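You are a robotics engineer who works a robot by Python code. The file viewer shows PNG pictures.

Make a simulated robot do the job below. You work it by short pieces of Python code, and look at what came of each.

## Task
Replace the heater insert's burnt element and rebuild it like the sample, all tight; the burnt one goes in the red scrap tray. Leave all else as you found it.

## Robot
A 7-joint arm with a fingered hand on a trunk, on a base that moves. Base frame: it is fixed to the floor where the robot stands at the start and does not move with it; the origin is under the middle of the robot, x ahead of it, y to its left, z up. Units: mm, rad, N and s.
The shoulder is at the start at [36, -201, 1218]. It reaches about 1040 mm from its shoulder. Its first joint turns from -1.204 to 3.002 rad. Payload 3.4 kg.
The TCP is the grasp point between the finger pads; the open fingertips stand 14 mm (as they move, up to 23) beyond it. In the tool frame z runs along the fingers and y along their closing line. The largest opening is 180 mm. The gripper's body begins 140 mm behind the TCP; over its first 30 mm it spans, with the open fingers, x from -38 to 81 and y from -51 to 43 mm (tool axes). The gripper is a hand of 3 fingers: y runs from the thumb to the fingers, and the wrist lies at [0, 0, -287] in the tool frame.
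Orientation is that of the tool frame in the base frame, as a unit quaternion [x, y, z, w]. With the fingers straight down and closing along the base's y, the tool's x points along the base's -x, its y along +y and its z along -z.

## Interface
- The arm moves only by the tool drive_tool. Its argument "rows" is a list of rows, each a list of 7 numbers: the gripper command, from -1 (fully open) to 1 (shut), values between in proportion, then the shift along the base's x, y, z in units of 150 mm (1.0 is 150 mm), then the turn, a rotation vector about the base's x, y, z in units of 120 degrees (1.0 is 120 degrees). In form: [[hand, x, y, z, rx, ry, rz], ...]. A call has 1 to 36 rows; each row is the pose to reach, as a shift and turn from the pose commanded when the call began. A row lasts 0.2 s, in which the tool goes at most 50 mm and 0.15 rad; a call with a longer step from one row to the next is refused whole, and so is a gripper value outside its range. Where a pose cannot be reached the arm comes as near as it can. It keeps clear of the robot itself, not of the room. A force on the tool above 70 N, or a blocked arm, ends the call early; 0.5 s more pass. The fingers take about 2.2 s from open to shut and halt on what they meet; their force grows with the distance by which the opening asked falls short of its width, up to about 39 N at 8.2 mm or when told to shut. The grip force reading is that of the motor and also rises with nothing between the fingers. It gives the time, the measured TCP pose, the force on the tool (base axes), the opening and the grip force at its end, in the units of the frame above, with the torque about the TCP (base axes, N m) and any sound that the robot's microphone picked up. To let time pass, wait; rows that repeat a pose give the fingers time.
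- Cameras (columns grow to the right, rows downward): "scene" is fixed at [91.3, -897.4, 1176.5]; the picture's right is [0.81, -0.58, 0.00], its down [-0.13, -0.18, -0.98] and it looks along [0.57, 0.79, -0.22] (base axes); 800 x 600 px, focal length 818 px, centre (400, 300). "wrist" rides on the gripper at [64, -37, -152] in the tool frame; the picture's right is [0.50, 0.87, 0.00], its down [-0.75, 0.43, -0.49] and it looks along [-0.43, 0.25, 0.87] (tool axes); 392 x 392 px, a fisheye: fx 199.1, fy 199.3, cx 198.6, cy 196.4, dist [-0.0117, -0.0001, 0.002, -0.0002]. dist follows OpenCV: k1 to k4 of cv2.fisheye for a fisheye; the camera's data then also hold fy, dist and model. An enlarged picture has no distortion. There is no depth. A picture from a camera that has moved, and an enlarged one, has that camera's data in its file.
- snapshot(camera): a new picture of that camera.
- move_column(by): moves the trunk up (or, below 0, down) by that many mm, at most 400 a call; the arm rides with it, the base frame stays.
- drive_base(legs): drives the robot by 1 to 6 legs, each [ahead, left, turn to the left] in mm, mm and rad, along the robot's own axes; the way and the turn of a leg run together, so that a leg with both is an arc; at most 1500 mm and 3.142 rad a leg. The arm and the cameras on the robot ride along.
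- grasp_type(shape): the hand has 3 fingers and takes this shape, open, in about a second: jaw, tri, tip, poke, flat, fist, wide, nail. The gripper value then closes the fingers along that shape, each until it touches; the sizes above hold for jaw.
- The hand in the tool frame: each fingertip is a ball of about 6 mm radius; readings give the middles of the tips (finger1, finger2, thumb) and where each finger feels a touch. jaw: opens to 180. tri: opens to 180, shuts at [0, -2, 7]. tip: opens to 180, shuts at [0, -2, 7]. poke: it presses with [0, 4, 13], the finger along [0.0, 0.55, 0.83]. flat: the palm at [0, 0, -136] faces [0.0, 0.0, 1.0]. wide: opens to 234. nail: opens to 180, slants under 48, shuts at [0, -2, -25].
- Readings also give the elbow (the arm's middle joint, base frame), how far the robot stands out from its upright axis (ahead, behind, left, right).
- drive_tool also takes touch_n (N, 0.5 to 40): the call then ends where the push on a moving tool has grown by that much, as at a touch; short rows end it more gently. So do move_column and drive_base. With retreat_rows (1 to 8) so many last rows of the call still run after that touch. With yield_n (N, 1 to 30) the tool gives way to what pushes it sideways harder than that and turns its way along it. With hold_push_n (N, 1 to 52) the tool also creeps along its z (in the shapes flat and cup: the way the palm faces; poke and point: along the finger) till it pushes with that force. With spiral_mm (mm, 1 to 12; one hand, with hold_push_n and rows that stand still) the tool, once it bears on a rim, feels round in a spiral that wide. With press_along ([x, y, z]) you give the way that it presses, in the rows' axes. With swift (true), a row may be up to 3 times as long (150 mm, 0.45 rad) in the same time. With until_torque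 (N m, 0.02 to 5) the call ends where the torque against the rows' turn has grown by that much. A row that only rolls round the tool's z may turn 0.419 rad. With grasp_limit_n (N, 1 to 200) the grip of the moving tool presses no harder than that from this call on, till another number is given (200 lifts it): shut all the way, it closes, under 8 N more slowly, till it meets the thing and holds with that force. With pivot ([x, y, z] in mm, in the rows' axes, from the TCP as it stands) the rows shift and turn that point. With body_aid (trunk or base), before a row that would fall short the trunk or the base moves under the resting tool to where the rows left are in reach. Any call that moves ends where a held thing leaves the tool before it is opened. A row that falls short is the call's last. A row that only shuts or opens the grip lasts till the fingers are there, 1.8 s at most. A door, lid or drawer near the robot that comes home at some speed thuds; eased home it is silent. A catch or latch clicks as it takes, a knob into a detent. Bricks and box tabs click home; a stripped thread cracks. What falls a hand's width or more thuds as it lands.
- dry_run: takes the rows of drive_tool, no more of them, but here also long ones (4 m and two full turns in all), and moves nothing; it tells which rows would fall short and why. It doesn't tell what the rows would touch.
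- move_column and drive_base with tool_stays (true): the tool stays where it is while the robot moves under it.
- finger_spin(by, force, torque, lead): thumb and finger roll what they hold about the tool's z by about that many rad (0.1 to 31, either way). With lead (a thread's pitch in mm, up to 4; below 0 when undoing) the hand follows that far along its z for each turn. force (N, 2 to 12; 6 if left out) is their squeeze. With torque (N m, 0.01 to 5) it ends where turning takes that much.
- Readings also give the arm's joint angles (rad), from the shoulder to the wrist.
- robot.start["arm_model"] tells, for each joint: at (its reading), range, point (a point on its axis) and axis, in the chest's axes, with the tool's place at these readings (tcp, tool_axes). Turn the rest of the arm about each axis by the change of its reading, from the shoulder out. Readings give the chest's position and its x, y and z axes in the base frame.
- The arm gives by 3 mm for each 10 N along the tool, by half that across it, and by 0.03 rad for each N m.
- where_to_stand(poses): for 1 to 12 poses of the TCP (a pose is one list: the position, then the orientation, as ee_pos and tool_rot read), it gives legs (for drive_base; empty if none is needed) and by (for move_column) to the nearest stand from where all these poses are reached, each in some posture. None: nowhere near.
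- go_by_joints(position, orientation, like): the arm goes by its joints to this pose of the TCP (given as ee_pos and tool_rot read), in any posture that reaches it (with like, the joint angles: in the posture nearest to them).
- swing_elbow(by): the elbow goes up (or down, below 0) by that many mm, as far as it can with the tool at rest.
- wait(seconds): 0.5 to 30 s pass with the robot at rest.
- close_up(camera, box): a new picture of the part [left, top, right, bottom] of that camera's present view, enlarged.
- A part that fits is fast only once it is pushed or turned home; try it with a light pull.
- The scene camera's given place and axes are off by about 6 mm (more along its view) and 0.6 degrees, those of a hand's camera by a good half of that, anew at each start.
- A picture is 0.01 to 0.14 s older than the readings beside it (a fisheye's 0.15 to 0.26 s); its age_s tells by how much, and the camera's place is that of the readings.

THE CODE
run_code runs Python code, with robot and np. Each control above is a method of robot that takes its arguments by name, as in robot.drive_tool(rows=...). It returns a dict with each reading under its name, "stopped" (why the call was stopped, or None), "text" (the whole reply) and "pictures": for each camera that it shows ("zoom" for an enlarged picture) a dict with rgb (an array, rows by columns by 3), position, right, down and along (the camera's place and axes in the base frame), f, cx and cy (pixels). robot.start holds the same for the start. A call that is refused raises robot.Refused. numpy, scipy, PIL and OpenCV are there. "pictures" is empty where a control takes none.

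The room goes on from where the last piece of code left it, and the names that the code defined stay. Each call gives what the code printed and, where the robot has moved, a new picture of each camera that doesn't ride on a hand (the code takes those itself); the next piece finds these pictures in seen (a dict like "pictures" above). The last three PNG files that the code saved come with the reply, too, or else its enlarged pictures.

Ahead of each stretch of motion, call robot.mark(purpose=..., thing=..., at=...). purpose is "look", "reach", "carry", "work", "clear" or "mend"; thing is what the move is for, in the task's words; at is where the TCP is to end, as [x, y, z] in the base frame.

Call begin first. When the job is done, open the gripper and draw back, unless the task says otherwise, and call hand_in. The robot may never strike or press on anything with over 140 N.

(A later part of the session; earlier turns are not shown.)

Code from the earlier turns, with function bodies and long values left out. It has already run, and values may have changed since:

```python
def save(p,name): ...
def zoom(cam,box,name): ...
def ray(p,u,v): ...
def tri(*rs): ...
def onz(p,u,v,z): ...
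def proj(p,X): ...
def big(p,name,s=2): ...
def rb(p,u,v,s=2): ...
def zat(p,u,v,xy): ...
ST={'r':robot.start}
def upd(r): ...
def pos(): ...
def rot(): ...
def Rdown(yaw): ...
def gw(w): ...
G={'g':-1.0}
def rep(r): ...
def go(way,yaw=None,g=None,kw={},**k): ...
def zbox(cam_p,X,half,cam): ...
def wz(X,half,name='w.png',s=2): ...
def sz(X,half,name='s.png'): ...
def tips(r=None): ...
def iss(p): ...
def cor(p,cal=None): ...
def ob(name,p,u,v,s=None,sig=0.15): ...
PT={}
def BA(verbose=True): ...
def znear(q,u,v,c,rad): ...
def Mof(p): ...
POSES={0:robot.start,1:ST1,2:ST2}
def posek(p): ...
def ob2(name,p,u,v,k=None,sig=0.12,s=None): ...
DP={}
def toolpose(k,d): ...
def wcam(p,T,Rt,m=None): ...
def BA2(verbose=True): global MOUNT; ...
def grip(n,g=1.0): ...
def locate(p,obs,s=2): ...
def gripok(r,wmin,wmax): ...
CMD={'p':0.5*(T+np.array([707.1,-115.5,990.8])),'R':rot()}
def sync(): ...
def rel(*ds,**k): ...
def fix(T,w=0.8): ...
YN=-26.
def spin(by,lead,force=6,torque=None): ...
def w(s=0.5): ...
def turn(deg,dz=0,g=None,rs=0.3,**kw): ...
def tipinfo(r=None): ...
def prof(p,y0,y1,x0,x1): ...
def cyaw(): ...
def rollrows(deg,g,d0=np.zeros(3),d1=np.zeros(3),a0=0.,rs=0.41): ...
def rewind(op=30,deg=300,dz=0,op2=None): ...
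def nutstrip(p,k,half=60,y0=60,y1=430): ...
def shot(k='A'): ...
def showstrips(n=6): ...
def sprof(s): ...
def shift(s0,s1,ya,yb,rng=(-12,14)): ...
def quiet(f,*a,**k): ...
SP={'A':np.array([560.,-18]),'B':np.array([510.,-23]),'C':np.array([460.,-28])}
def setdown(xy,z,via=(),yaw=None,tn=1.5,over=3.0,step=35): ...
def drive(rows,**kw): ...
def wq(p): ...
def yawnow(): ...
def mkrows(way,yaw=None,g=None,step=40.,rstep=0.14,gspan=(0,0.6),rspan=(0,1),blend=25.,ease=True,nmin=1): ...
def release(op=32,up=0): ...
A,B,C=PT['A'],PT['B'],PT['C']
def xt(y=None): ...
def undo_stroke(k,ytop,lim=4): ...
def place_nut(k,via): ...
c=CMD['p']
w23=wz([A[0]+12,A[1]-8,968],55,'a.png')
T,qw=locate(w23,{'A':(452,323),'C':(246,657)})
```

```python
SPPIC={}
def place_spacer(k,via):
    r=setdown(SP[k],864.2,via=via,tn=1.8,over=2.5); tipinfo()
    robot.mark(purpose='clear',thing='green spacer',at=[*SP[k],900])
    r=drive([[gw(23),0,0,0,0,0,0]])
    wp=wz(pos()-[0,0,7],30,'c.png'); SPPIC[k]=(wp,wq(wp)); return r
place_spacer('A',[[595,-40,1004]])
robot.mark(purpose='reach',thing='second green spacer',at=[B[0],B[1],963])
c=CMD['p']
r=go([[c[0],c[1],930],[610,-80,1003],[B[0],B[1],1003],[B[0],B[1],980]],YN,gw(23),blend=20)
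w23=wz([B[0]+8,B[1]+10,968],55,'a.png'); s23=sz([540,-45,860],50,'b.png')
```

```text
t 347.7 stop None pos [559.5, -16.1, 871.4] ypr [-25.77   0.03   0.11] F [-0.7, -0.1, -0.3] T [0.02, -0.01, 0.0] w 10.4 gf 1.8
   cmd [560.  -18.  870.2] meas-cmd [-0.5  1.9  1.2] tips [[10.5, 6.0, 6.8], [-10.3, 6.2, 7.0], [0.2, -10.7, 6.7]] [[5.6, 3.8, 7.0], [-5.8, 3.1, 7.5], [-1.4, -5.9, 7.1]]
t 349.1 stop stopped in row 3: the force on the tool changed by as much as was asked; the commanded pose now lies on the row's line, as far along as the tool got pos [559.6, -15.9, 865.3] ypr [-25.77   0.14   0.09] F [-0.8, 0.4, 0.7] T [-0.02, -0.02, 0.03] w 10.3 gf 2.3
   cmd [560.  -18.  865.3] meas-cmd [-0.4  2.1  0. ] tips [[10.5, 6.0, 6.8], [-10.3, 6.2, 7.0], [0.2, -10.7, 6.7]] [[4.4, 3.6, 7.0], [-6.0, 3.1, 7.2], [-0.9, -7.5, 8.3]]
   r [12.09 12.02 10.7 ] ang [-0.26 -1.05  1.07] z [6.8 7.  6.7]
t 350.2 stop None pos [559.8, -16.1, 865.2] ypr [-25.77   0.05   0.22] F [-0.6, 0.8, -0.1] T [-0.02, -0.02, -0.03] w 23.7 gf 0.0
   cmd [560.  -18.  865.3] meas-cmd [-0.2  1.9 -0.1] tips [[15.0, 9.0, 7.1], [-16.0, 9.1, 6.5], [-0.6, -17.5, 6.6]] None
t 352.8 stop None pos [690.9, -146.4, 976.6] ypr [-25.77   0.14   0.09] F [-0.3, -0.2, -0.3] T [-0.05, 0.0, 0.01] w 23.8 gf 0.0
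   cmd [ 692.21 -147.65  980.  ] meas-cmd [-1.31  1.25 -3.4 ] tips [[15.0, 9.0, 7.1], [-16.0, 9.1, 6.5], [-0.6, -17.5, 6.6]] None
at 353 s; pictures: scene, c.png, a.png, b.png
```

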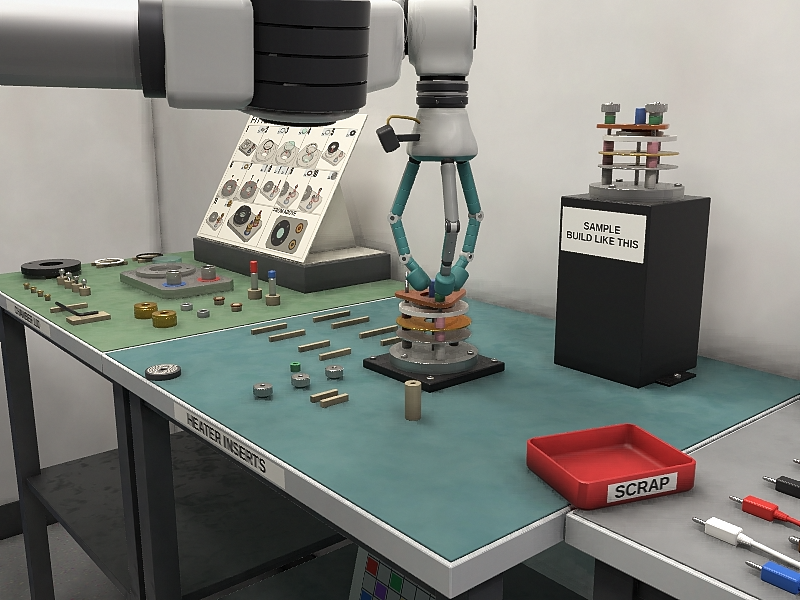

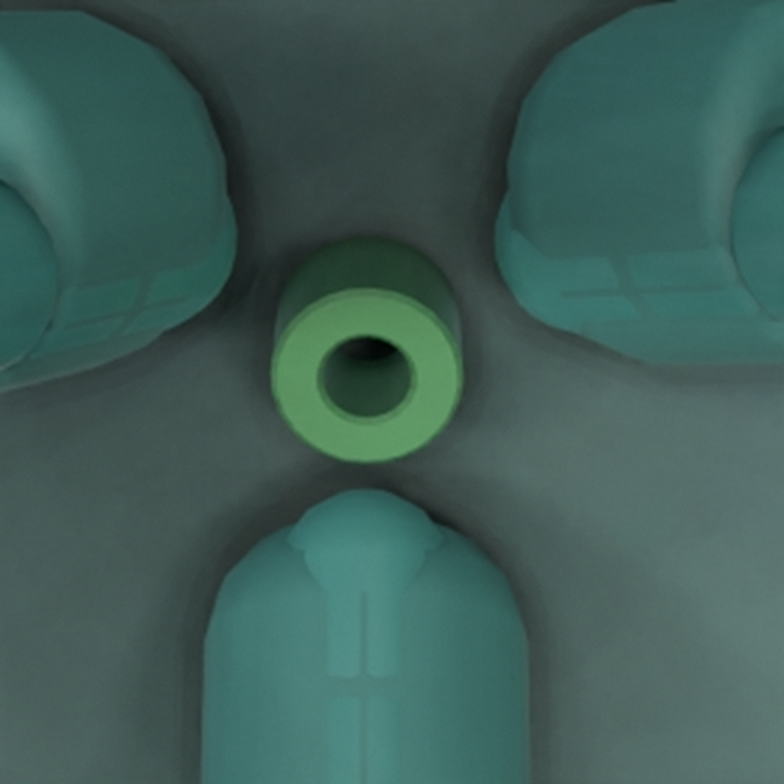

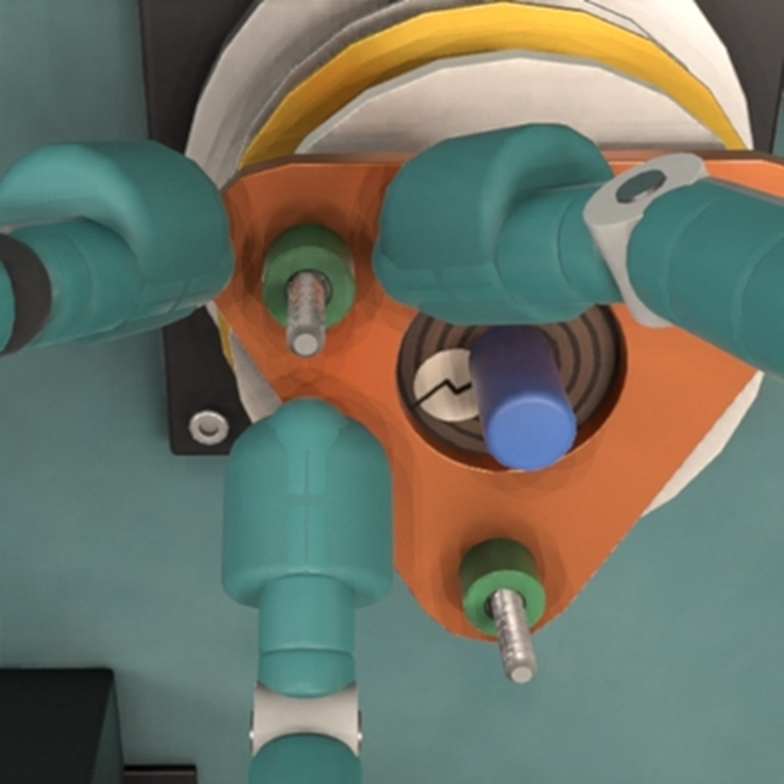

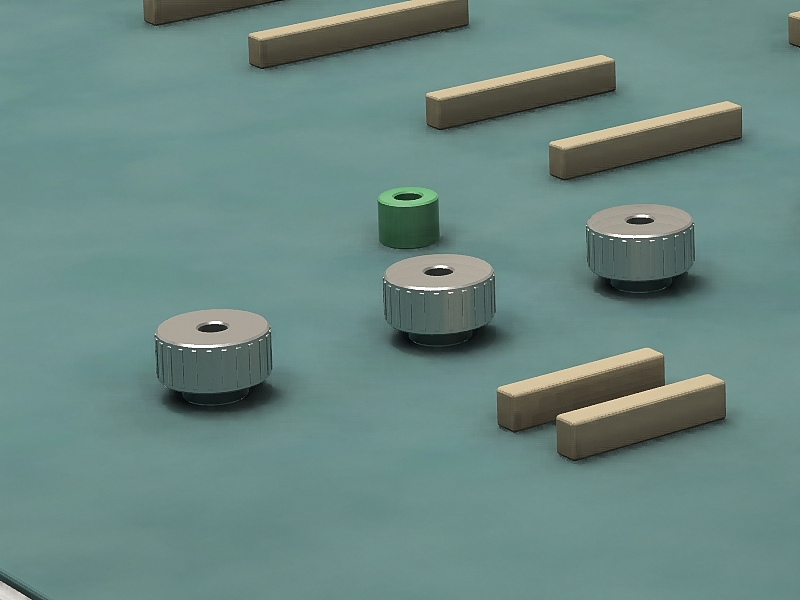

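```python
def take_spacer(k):
    P=PT[k]
    r=go([[P[0],P[1],970],[P[0],P[1],963.6]],step=6,blend=2,kw=dict(touch_n=2.5))
    r=drive([[gw(9),0,0,0,0,0,0]],grasp_limit_n=2); rad,ang,zz=tipinfo()
    if r['stopped'] or rad.mean()<9.5: return False
    robot.mark(purpose='carry',thing='green spacer, to the mat',at=[*SP[k],864])
    r=rel([0,0,38],step=9); rad,ang,zz=tipinfo()
    wz(pos()-[0,0,7],30,'b.png')
    t=r.get('touch')
    return (not r['stopped']) and rad.mean()>9.5 and t is not None and sum(x is not None for x in t)>=2
T,qw=locate(w23,{'B':(306,343),'C':(521,673)}); fix(T)
if take_spacer('B'):
    place_spacer('B',[[590,-75,1004]])
    robot.mark(purpose='reach',thing='third green spacer',at=[C[0],C[1],963])
    c=CMD['p']
    r=go([[c[0],c[1],930],[600,-70,1005],[C[0],C[1],1005],[C[0],C[1],981]],YN,gw(23),blend=20)
    w23=wz([C[0]-15,C[1],968],60,'a.png')
```

```text
true tcp [ 691.51 -148.11  978.21] d [ 0.61 -1.71  1.61  0.02 -0.03 -0.01] cost 4.3
t 354.0 stop None pos [692.7, -145.6, 964.4] ypr [-25.77   0.05   0.22] F [-0.2, 0.1, -0.4] T [0.05, 0.02, 0.03] w 23.8 gf 0.1
   cmd [ 692.21 -147.65  963.6 ] meas-cmd [0.49 2.05 0.8 ] tips [[15.0, 9.0, 7.1], [-16.0, 9.1, 6.5], [-0.6, -17.5, 6.6]] [None, [-16.5, 9.0, 14.1], None]
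t 354.9 stop None pos [692.5, -145.7, 963.9] ypr [-25.77   0.05   0.22] F [0.4, -0.6, 0.5] T [0.01, 0.02, 0.0] w 15.9 gf 2.5
   cmd [ 692.21 -147.65  963.6 ] meas-cmd [0.29 1.95 0.3 ] tips [[10.2, 6.0, 5.9], [-9.8, 6.1, 5.6], [-0.2, -13.3, 5.2]] [[6.4, 1.5, 6.1], [-6.1, 2.1, 6.0], [0.1, -7.0, 6.4]]
   r [11.83 11.54 13.3 ] ang [ 0.47 -1.9  -0.86] z [5.9 5.6 5.2]
t 356.5 stop None pos [691.2, -147.3, 1001.3] ypr [-25.88   0.05   0.22] F [0.2, 0.1, 1.1] T [0.03, 0.02, -0.01] w 15.7 gf 1.8
   cmd [ 692.21 -147.65 1001.6 ] meas-cmd [-1.01  0.35 -0.3 ] tips [[10.2, 6.0, 5.9], [-9.8, 6.1, 5.6], [-0.2, -13.3, 5.2]] [[5.8, 2.0, 6.1], [-6.3, 1.8, 5.8], [-0.8, -6.5, 6.1]]
   r [11.83 11.54 13.3 ] ang [ 0.47 -1.9  -0.86] z [5.9 5.6 5.2]
t 359.7 stop None pos [508.9, -22.5, 871.6] ypr [-25.77   0.05   0.22] F [-0.7, 0.4, -0.4] T [-0.01, 0.02, -0.01] w 15.3 gf 2.3
   cmd [510.  -23.  870.2] meas-cmd [-1.1  0.5  1.4] tips [[10.2, 6.0, 5.9], [-9.8, 6.1, 5.6], [-0.2, -13.3, 5.2]] [[5.7, 2.3, 5.8], [-6.4, 1.7, 6.6], [-0.3, -6.2, 6.9]]
t 361.1 stop stopped in row 3: the force on the tool changed by as much as was asked; the commanded pose now lies on the row's line, as far along as the tool got pos [509.5, -22.1, 864.0] ypr [-25.77   0.05   0.22] F [0.6, 0.7, 0.8] T [0.02, 0.02, -0.01] w 14.7 gf 1.8
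   cmd [510. -23. 864.] meas-cmd [-0.5  0.9  0. ] tips [[10.0, 5.2, 7.1], [-9.8, 6.1, 5.6], [-0.2, -13.3, 5.2]] [[8.6, 2.3, 11.4], [-5.5, 2.2, 6.0], [0.2, -7.1, 6.0]]
   r [11.27 11.54 13.3 ] ang [-2.53 -1.9  -0.86] z [7.1 5.6 5.2]
t 362.1 stop None pos [509.6, -22.3, 863.9] ypr [-25.88   0.05   0.22] F [-0.9, 1.0, 1.1] T [0.01, -0.01, 0.01] w 22.2 gf 0.1
   cmd [510. -23. 864.] meas-cmd [-0.4  0.7 -0.1] tips [[13.5, 7.5, 7.8], [-13.3, 7.5, 5.2], [-0.7, -16.1, 6.9]] None
t 365.7 stop None pos [744.8, -113.2, 979.4] ypr [-25.77   0.05   0.22] F [0.6, 0.2, -0.1] T [0.03, -0.03, -0.01] w 21.2 gf 0.0
   cmd [ 743.43 -112.45  981.  ] meas-cmd [ 1.37 -0.75 -1.6 ] tips [[15.7, 8.7, 7.3], [-15.5, 8.8, 7.1], [0.3, -16.7, 8.7]] None
at 366 s; pictures: scene, b.png, c.png, a.png
```

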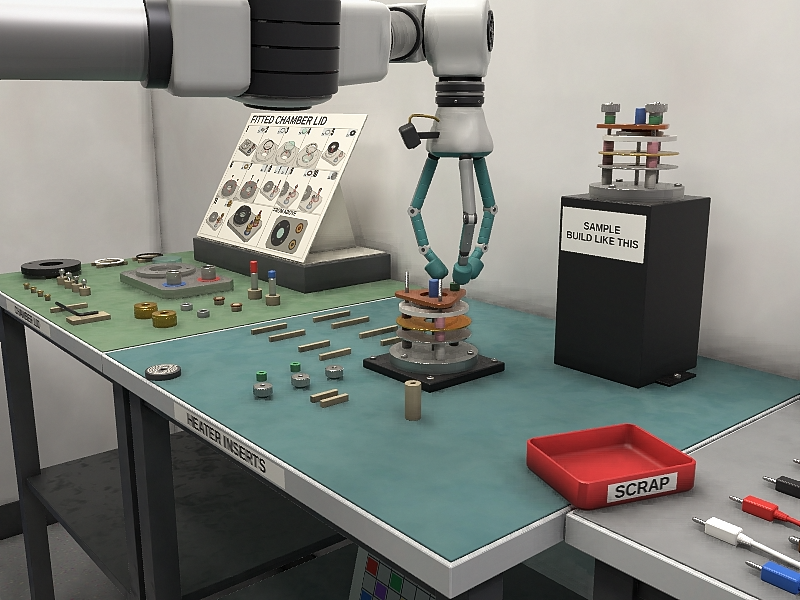

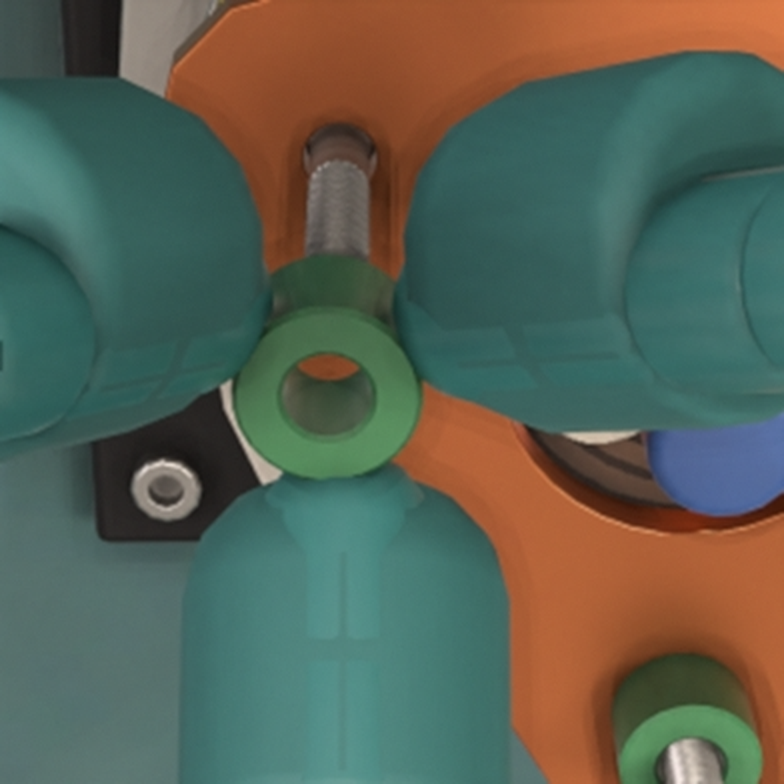

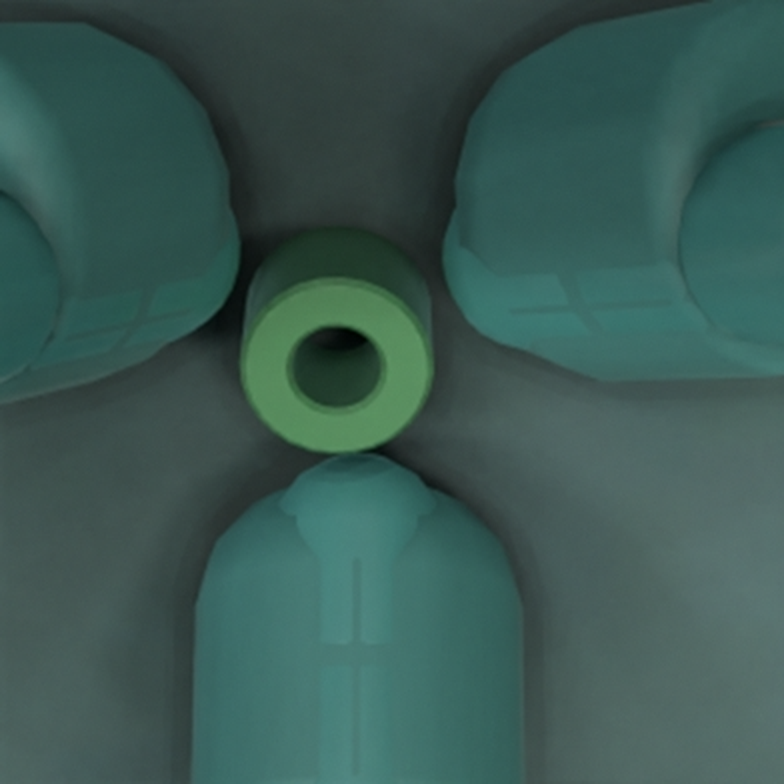

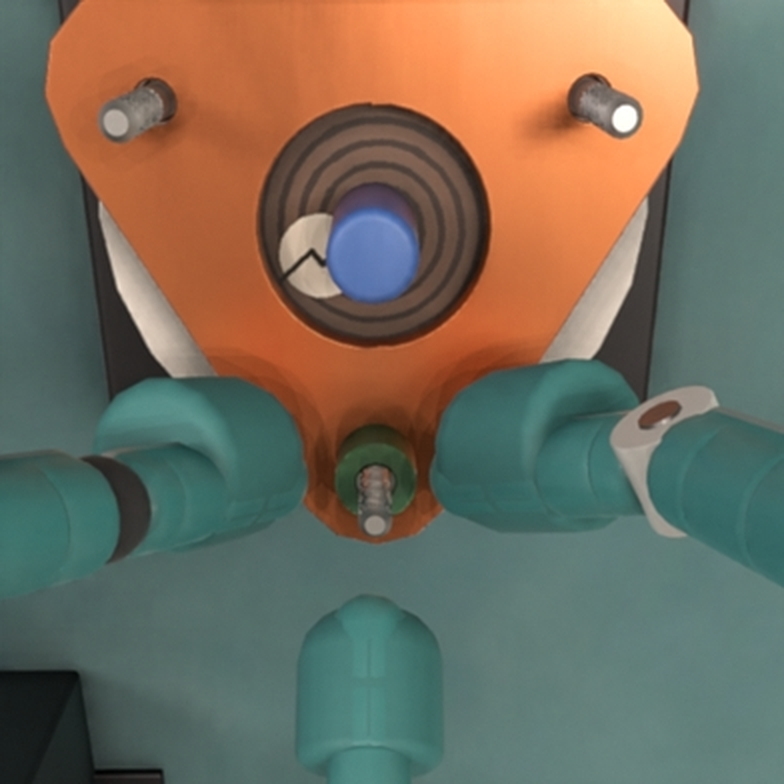

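```python
T,qw=locate(w23,{'B':(115,123),'C':(376,524),'A':(624,118)}); fix(T)
O=(A+B+C)/3; print('centre',O)
for a,b in (((100,208),(210,368)),((648,205),(545,358))):
    P1,P2=onz(qw,a[0]/2,a[1]/2,949.6),onz(qw,b[0]/2,b[1]/2,949.6); u=(P2-P1)/np.linalg.norm(P2-P1); print('side',np.degrees(np.arctan2(u[1],u[0])),np.cross(u[:2],(O-P1)[:2]))
print('hole',np.linalg.norm(onz(qw,258/2,225/2,949.6)-onz(qw,492/2,225/2,949.6)))
if take_spacer('C'):
    place_spacer('C',[[570,-60,1004]])
    robot.mark(purpose='reach',thing='orange clamp plate',at=[O[0],O[1],954])
    c=CMD['p']
    r=go([[c[0],c[1],930],[580,-70,1005],[O[0],O[1],1005],[O[0],O[1],985]],34.5,gw(72),blend=20,gspan=(0.25,0.7),rspan=(0.15,0.9))
    w23=wz([O[0],O[1],955],62,'a.png'); s23=sz([705,-109,960],45,'b.png')
```

```text
true tcp [ 746.92 -113.57  978.81] d [ 2.12 -0.37 -0.59  0.01 -0.02 -0.1 ] cost 5.1
centre [ 707.65 -115.26  976.1 ]
side 35.14204614638201 32.8699060717776
side -26.743981790445268 -33.105426087735864
hole 35.00898936254388
t 366.9 stop None pos [741.7, -110.9, 964.2] ypr [-25.77   0.05   0.22] F [0.7, 0.3, -0.8] T [0.0, 0.04, 0.03] w 21.2 gf 0.1
   cmd [ 743.43 -112.45  963.6 ] meas-cmd [-1.73  1.55  0.6 ] tips [[15.7, 8.7, 7.3], [-15.5, 8.8, 7.1], [0.3, -16.7, 8.7]] None
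t 367.8 stop None pos [741.8, -110.9, 963.9] ypr [-25.88   0.05   0.22] F [0.0, -0.8, -0.3] T [-0.01, -0.01, 0.0] w 9.3 gf 2.2
   cmd [ 743.43 -112.45  963.6 ] meas-cmd [-1.63  1.55  0.3 ] tips [[8.4, 4.6, 6.5], [-9.8, 5.1, 7.1], [0.2, -10.3, 7.4]] [[3.8, 1.0, 7.0], [-7.3, 3.0, 6.7], [0.4, -5.8, 7.1]]
   r [ 9.58 11.05 10.3 ] ang [-1.29  2.51  1.11] z [6.5 7.1 7.4]
t 369.5 stop None pos [741.3, -109.8, 1001.4] ypr [-25.77   0.16   0.2 ] F [-0.2, -0.3, 0.4] T [0.0, 0.0, -0.02] w 10.7 gf 1.9
   cmd [ 743.43 -112.45 1001.6 ] meas-cmd [-2.13  2.65 -0.2 ] tips [[9.2, 4.5, 6.1], [-11.1, 5.5, 8.0], [0.2, -10.3, 7.4]] [[4.1, 2.8, 5.4], [-6.9, 2.9, 7.2], [0.2, -6.1, 7.4]]
   r [10.24 12.39 10.3 ] ang [-3.94  3.64  1.11] z [6.1 8.  7.4]
t 373.0 stop None pos [457.3, -28.4, 869.6] ypr [-25.77   0.05   0.22] F [0.6, 0.1, -0.5] T [0.0, 0.01, 0.02] w 9.6 gf 1.7
   cmd [460.  -28.  870.2] meas-cmd [-2.7 -0.4 -0.6] tips [[9.0, 4.1, 6.9], [-9.7, 5.7, 7.9], [0.2, -10.3, 7.4]] [[4.3, 3.6, 7.9], [-7.7, 2.3, 7.8], [-0.1, -5.4, 6.9]]
t 374.3 stop stopped in row 3: the force on the tool changed by as much as was asked; the commanded pose now lies on the row's line, as far along as the tool got pos [456.6, -26.8, 865.1] ypr [-25.88   0.05   0.22] F [0.6, -0.4, 0.2] T [-0.01, -0.03, 0.02] w 9.7 gf 2.3
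   cmd [460.  -28.  865.1] meas-cmd [-3.4  1.2  0. ] tips [[9.0, 4.1, 6.9], [-9.7, 5.7, 7.9], [0.2, -10.3, 7.4]] [[3.9, 2.7, 6.8], [-6.8, 3.3, 9.2], [0.2, -5.7, 7.0]]
   r [ 9.89 11.25 10.3 ] ang [-5.51 -0.44  1.11] z [6.9 7.9 7.4]
t 376.0 stop None pos [457.0, -27.2, 865.1] ypr [-25.77   0.05   0.22] F [-0.2, 0.0, 0.5] T [0.01, 0.03, -0.02] w 22.5 gf 0.0
   cmd [460.  -28.  865.1] meas-cmd [-3.   0.8  0. ] tips [[15.8, 8.9, 7.2], [-16.8, 8.8, 7.4], [0.1, -18.0, 7.5]] None
t 379.2 stop None pos [705.4, -112.0, 985.7] ypr [34.69  0.08  0.14] F [-0.2, 0.8, -0.2] T [0.01, 0.02, 0.0] w 70.0 gf 0.1
   cmd [ 707.65 -115.26  985.  ] meas-cmd [-2.25  3.26  0.7 ] tips [[35.9, 21.3, 6.4], [-36.2, 21.1, 7.9], [-0.2, -42.2, 7.7]] None
at 379 s; pictures: scene, c.png, a.png, b.png
```

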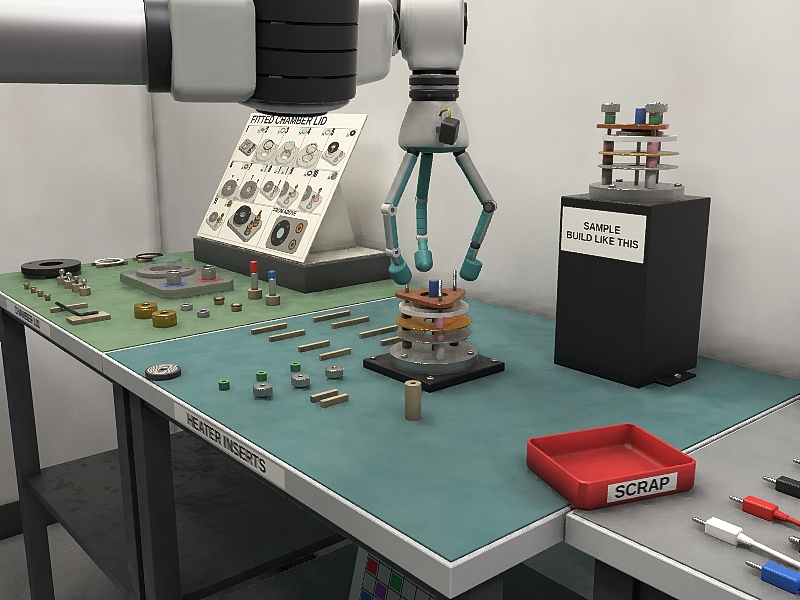

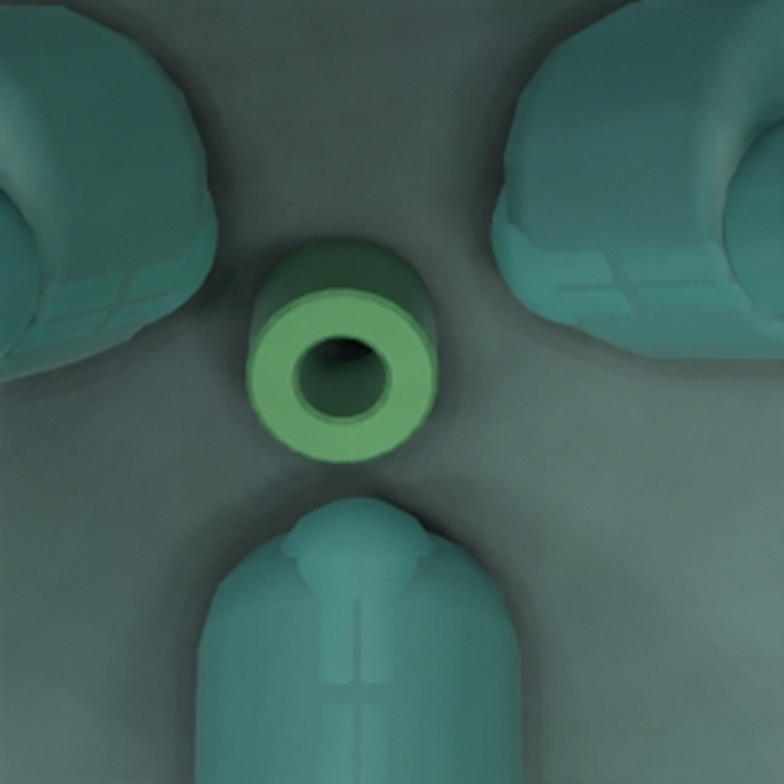

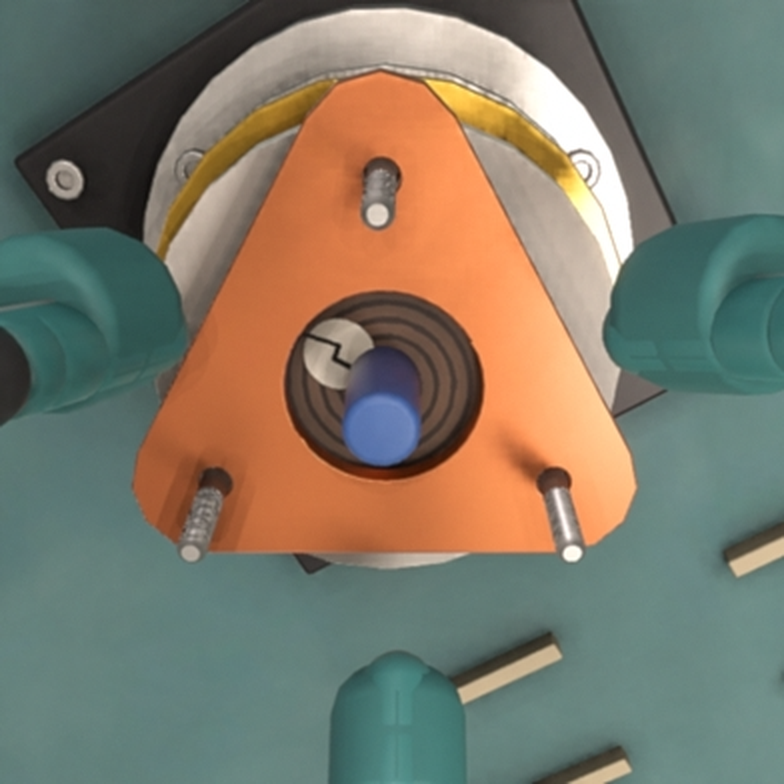

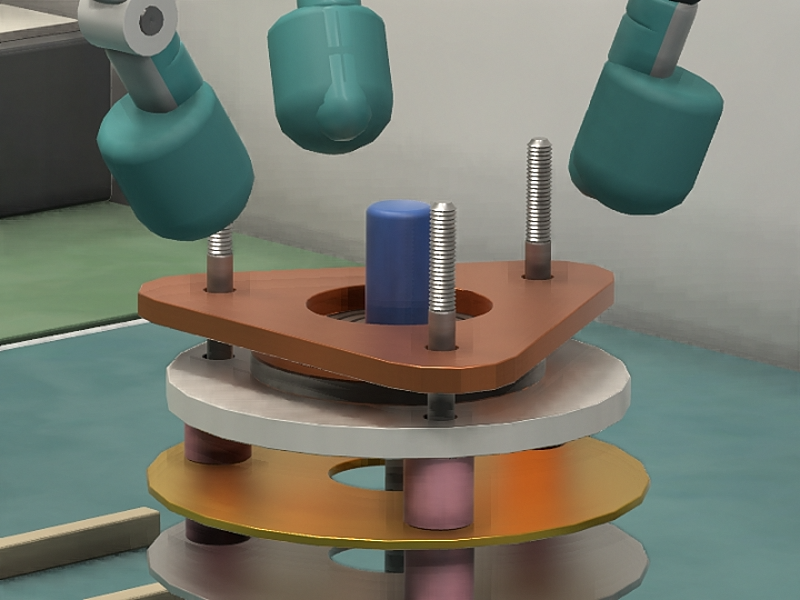

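```python
POSES[6]=ST['r']
for n,uv in (('A',(572,552)),('B',(377,213)),('C',(190,552)),('s3',(63,180))): ob2(n,w23,*uv,6)
ob2((6,1),s23,346,141-32,sig=0.4)
BA2(False); T=toolpose(6,DP[6])[0]; A,B,C=PT['A'],PT['B'],PT['C']; O=(A+B+C)/3; print(T,O); fix(T)
r=go([[O[0],O[1],972],[O[0],O[1],953.8]],None,gw(80),step=10,blend=4,gspan=(0,0.3))
w24=wz([O[0],O[1],950],62,'a.png'); s24=sz([705,-109,960],45,'b.png')
```

```text
cost 44.48264268765875 214 [ 5.87 -1.02 -7.84 -0.64 -0.06 -0.06] [-0.58  3.65  1.1   0.1  -0.18 -0.01] [2.04 1.49 2.1  0.08 0.11 0.06 0.33 0.3  0.51 0.07 0.08 0.11]
{0: array([-0.17,  0.28, -0.51, -0.  , -0.13,  0.02]), 1: array([ 0.43, -0.  ,  0.12, -0.12, -0.02,  0.03]), 2: array([-0.21,  0.11, -1.21,  0.01,  0.  , -0.  ]), 3: array([-0.21,  0.65, -0.29, -0.01, -0.  ,  0.04]), 4: array([-0.09,  1.13,  1.45, -0.05, -0.04, -0.06]), 5: array([-0.67, -0.98,  0.11,  0.01, -0.09, -0.04]), 6: array([ 0.76, -1.  ,  0.28,  0.04,  0.09, -0.05])}
[ 706.16 -113.    985.98] [ 707.51 -115.    975.98]
t 380.8 stop None pos [705.3, -115.5, 954.6] ypr [34.69  0.08  0.14] F [0.3, 0.1, 0.4] T [0.01, -0.04, -0.02] w 79.2 gf 0.0
   cmd [ 707.51 -115.    953.8 ] meas-cmd [-2.21 -0.5   0.8 ] tips [[39.8, 23.3, 7.3], [-39.7, 22.8, 8.0], [-0.2, -45.7, 7.6]] None
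at 381 s; pictures: scene, a.png, b.png
```

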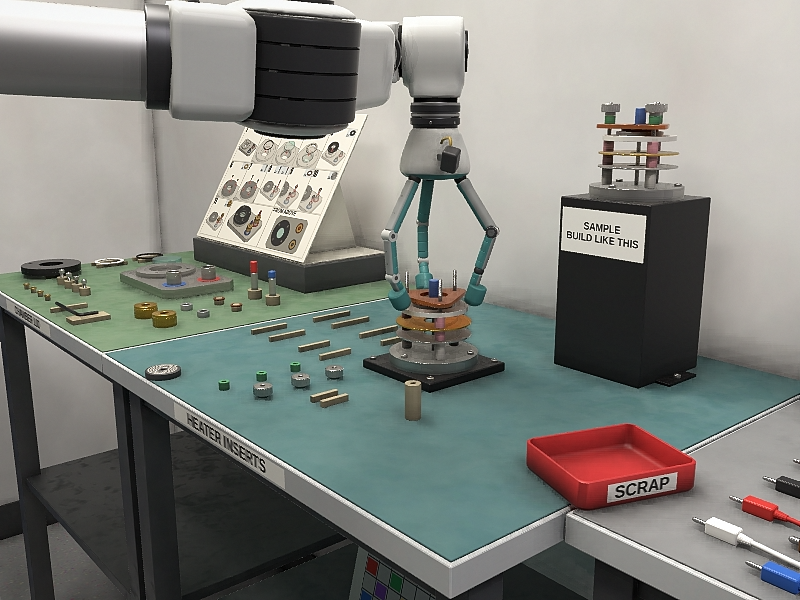

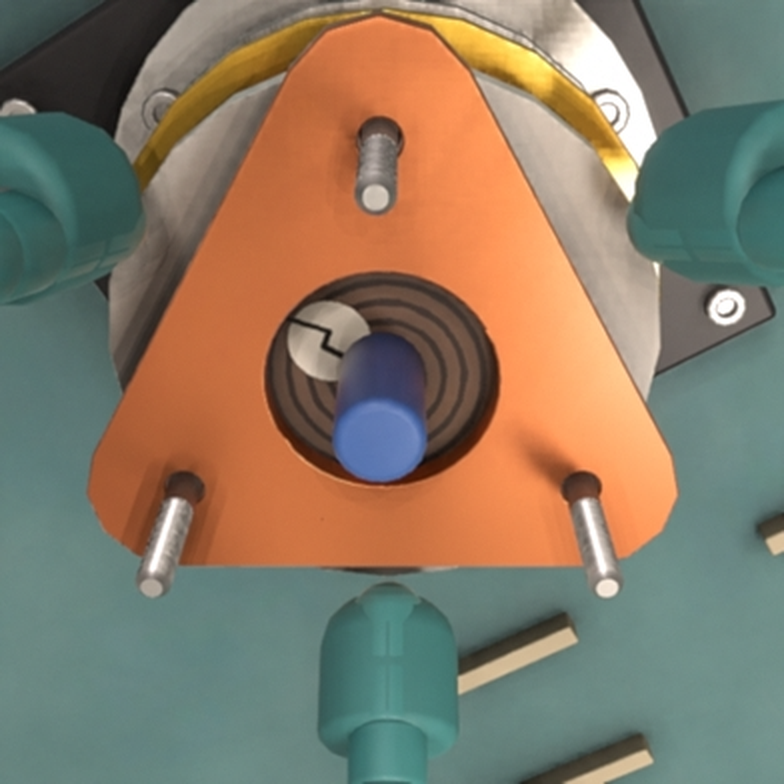

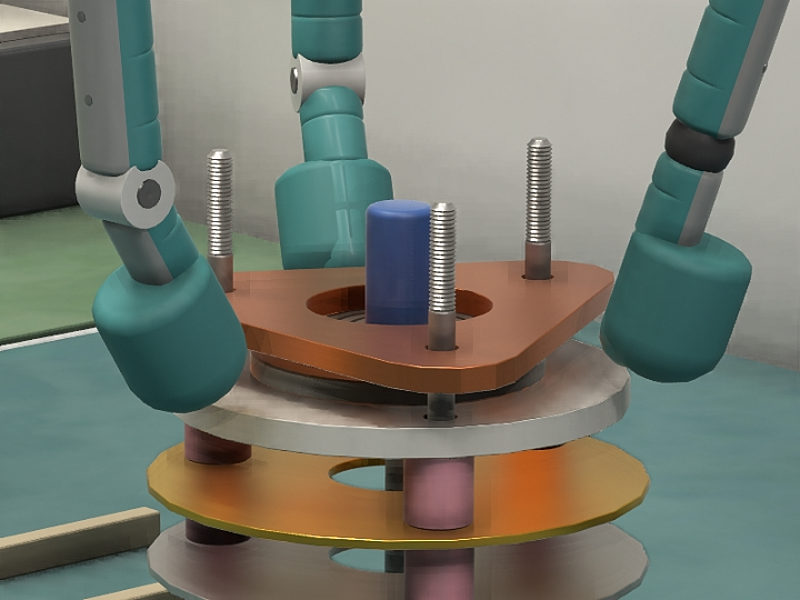

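```python
import inspect
print(pos(), CMD['p'], yawnow(), G)
print(PT)
from PIL import Image
s=robot.snapshot(camera='scene')['pictures']['scene']
Image.fromarray(s['rgb']).resize((1600,1200),Image.LANCZOS).save('scene.png')
wp=robot.snapshot(camera='wrist')['pictures']['wrist']
Image.fromarray(wp['rgb']).resize((1176,1176),Image.LANCZOS).save('wrist.png')
```

```text
[ 705.3 -115.5  954.6] [ 707.51 -115.    953.8 ] 34.50000000000001 {'g': 0.11111111111111116}
{'f2_1': array([ 715.44,  -79.47, 1041.6 ]), 'f2_0': array([ 433.79,  142.3 , 1173.13]), 'th_0': array([ 349.99,   -1.8 , 1173.7 ]), 'A': array([687.17, -85.44, 976.01]), 'B': array([ 692.08, -147.39,  975.93]), 'C': array([ 743.27, -112.17,  976.01]), 'el': array([417.41,  64.31, 857.4 ]), 'hold': array([ 587.12, -234.86,  890.03]), 'pin': array([ 707.53, -114.77,  968.63]), 'r1f': array([657.66,   6.46, 857.51]), 'r1n': array([608.59,   2.36, 857.51]), 'r2f': array([653.57,  56.24, 857.51]), 'r2n': array([604.48,  52.13, 857.52]), 'r3f': array([653.03, 126.34, 857.5 ]), 'r3n': array([593.94, 120.9 , 857.52]), 'r4f': array([649.04, 176.18, 857.51]), 'r4n': array([589.93, 170.54, 857.52]), 's1': array([648.48, -64.68, 865.61]), 's2': array([ 657.41, -174.02,  865.62]), 's3': array([ 766.99, -165.1 ,  865.56])}
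at 381 s; pictures: scene.png, wrist.png
```

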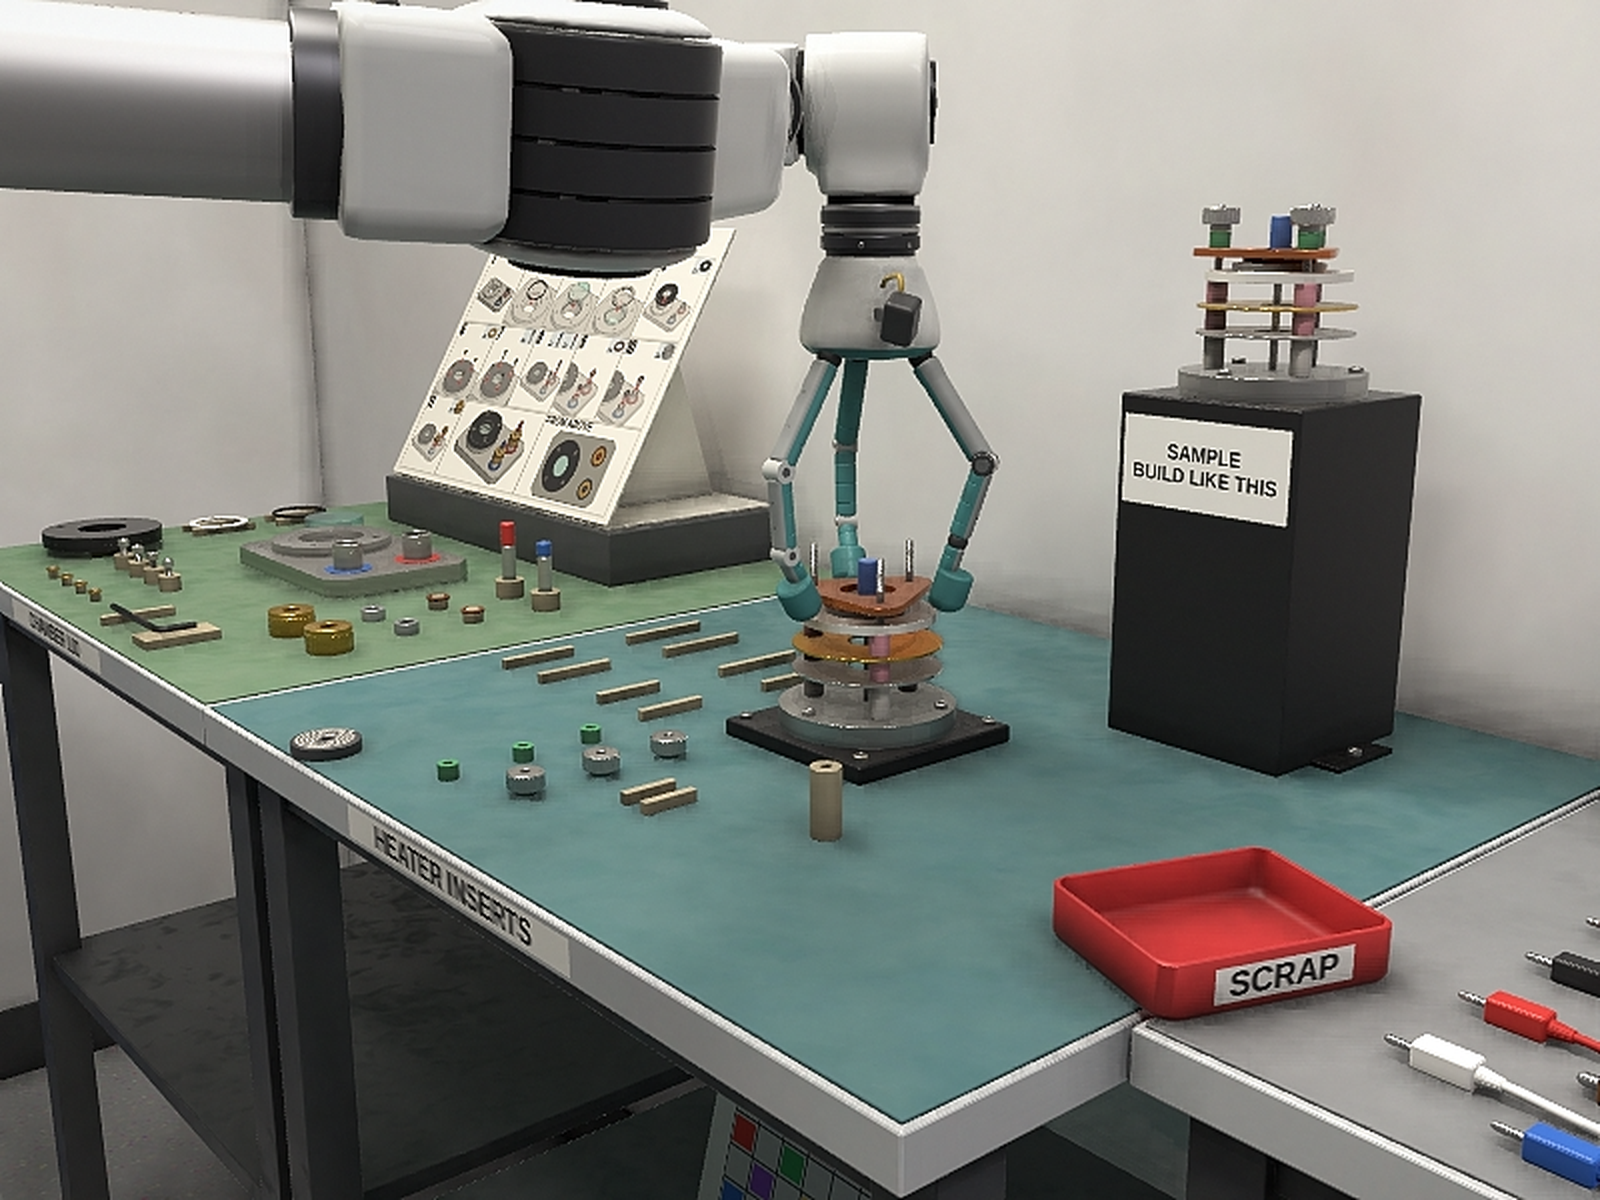

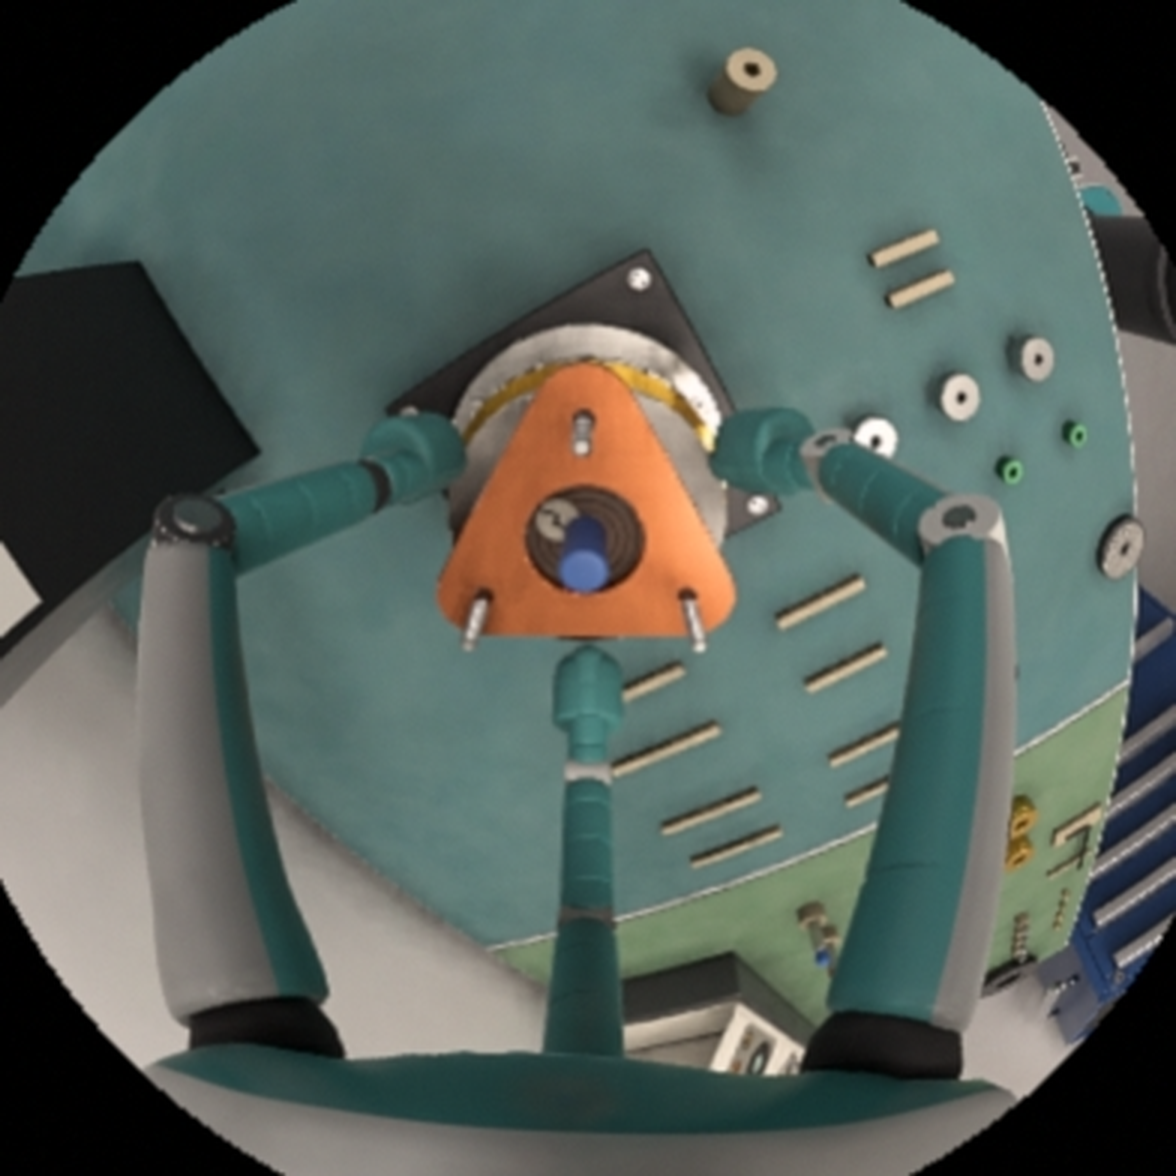

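```python
T,qw=locate(w24,{'A':(606,587),'B':(375,196),'C':(152,587)})
print(T)
print(tipinfo())
print({k:v for k,v in ST['r'].items() if k not in('pictures','text')})
```

```text
true tcp [ 706.32 -115.94  954.77] d [ 1.02 -0.44  0.17 -0.    0.01 -0.02] cost 1.4
[ 706.32 -115.94  954.77]
   r [46.12 45.78 45.7 ] ang [ 0.35  0.13 -0.25] z [7.3 8.  7.6]
(array([46.12, 45.78, 45.7 ]), array([ 0.35,  0.13, -0.25]), array([7.3, 8. , 7.6]))
{'stopped': None, 't': 380.8, 'ee_pos': [705.3, -115.5, 954.6], 'tool_rot': [-0.298, 0.954, 0.001, -0.001], 'force': [0.3, 0.1, 0.4], 'wrist_torque': [0.01, -0.04, -0.02], 'width': 79.2, 'gripper_force': 0.0, 'shape': 'tip', 'fingertips': [[39.8, 23.3, 7.3], [-39.7, 22.8, 8.0], [-0.2, -45.7, 7.6]], 'joint angles': [1.546, 0.398, -1.421, 1.285, 1.473, -1.674, -1.3], 'elbow': [400.4, -319.5, 1211.1], "joints allow a turn about the tool's z of": [4.363, -1.571], 'trunk travel left (down, up)': [-339.0, 204.0], 'robot x, y, heading': [0.9, 1.2, -0.0], 'stands out': [760.0, 256.0, 239.0, 403.0], 'chest position': [16.5, -4.4, 1233.4], 'chest axes': [[0.9989, 0.0001, -0.0467], [0.0, 1.0, 0.0032], [0.0467, -0.0032, 0.9989]]}
at 381 s; pictures: none, as the robot has not moved
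```

```python
fix(T,0.8)
robot.mark(purpose='reach',thing='orange clamp plate',at=[707.5,-115,954])
d=np.array([707.5,-115,954.0])-CMD['p']
r=drive([[gw(72),*(d/150),0,0,0],[gw(59),*(d/150),0,0,0]],grasp_limit_n=6)
tipinfo()
s25=sz([707,-115,950],60,'a.png'); w25=wz([707,-115,950],60,'b.png')
```

```text
t 382.2 stop None pos [706.9, -115.5, 953.3] ypr [34.69  0.08  0.14] F [0.1, 0.1, 0.3] T [0.06, -0.02, 0.0] w 62.1 gf 6.4
   cmd [ 707.5 -115.   954. ] meas-cmd [-0.6 -0.5 -0.7] tips [[32.1, 18.5, 7.2], [-31.0, 18.8, 7.2], [0.5, -36.9, 7.1]] [[28.2, 16.6, 7.0], [-27.4, 16.8, 7.2], [0.6, -32.3, 7.1]]
   r [37.05 36.26 36.9 ] ang [-0.04 -1.23  0.78] z [7.2 7.2 7.1]
at 382 s; pictures: scene, a.png, b.png
```

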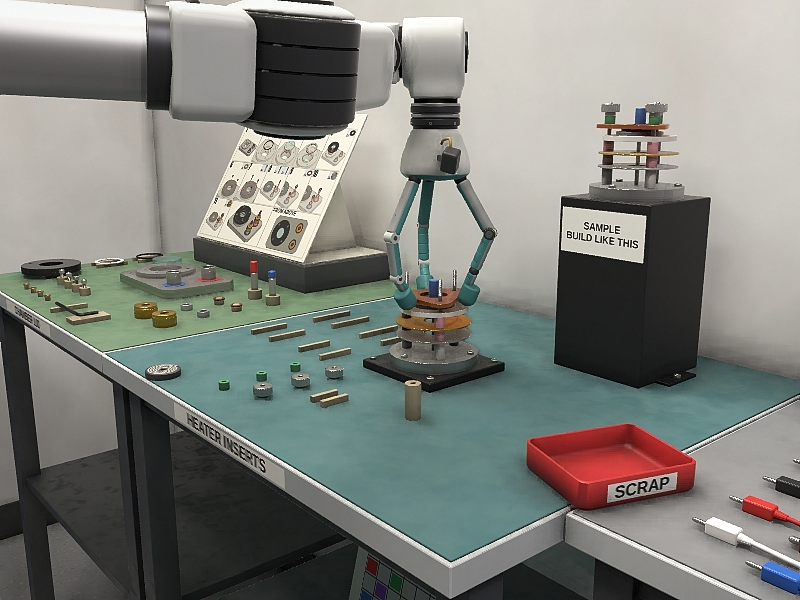

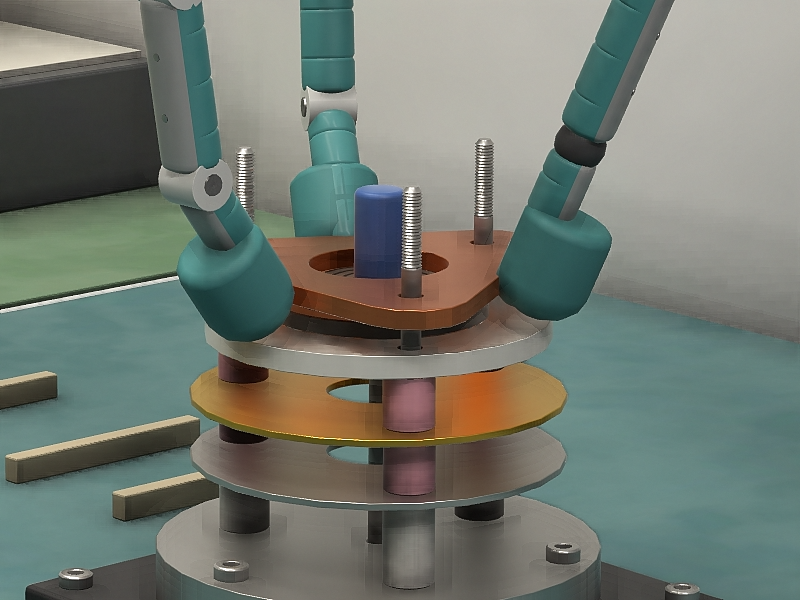

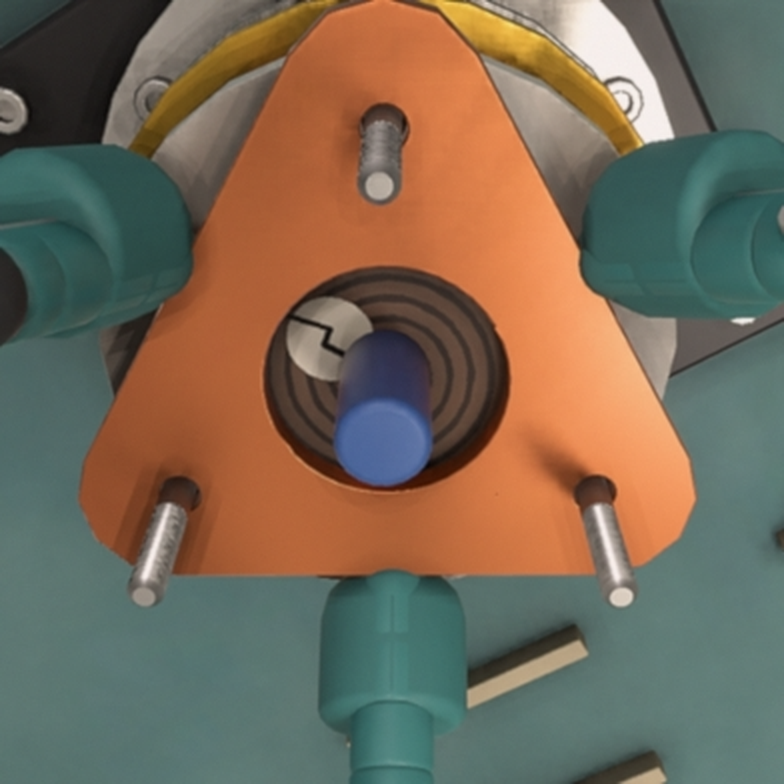

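```python
W=wq(wp) if False else None
robot.mark(purpose='carry',thing='orange clamp plate, to the wooden rails',at=[643,30.3,868])
p0=CMD['p'].copy()
r=drive([[G['g'],0,0,z/150,0,0,0] for z in (3,8,14,20,26,32,39,46)],touch_n=8)
tipinfo()
s26=sz([707,-115,975],60,'a.png'); w26=wz(pos()-[0,0,25],70,'b.png')
W26=robot.snapshot(camera='wrist')['pictures']['wrist']; big(W26,'c.png',3)
```

```text
t 384.6 stop None pos [706.5, -113.5, 999.3] ypr [34.69  0.08  0.14] F [0.3, 0.3, -1.3] T [0.01, -0.02, -0.03] w 62.1 gf 6.3
   cmd [ 707.5 -115.  1000. ] meas-cmd [-1.   1.5 -0.7] tips [[32.1, 18.5, 7.2], [-31.0, 18.8, 7.2], [0.5, -36.9, 7.1]] [[27.9, 15.7, 7.0], [-28.4, 17.0, 7.2], [0.1, -33.3, 6.6]]
   r [37.05 36.26 36.9 ] ang [-0.04 -1.23  0.78] z [7.2 7.2 7.1]
at 385 s; pictures: scene, a.png, b.png, c.png
```

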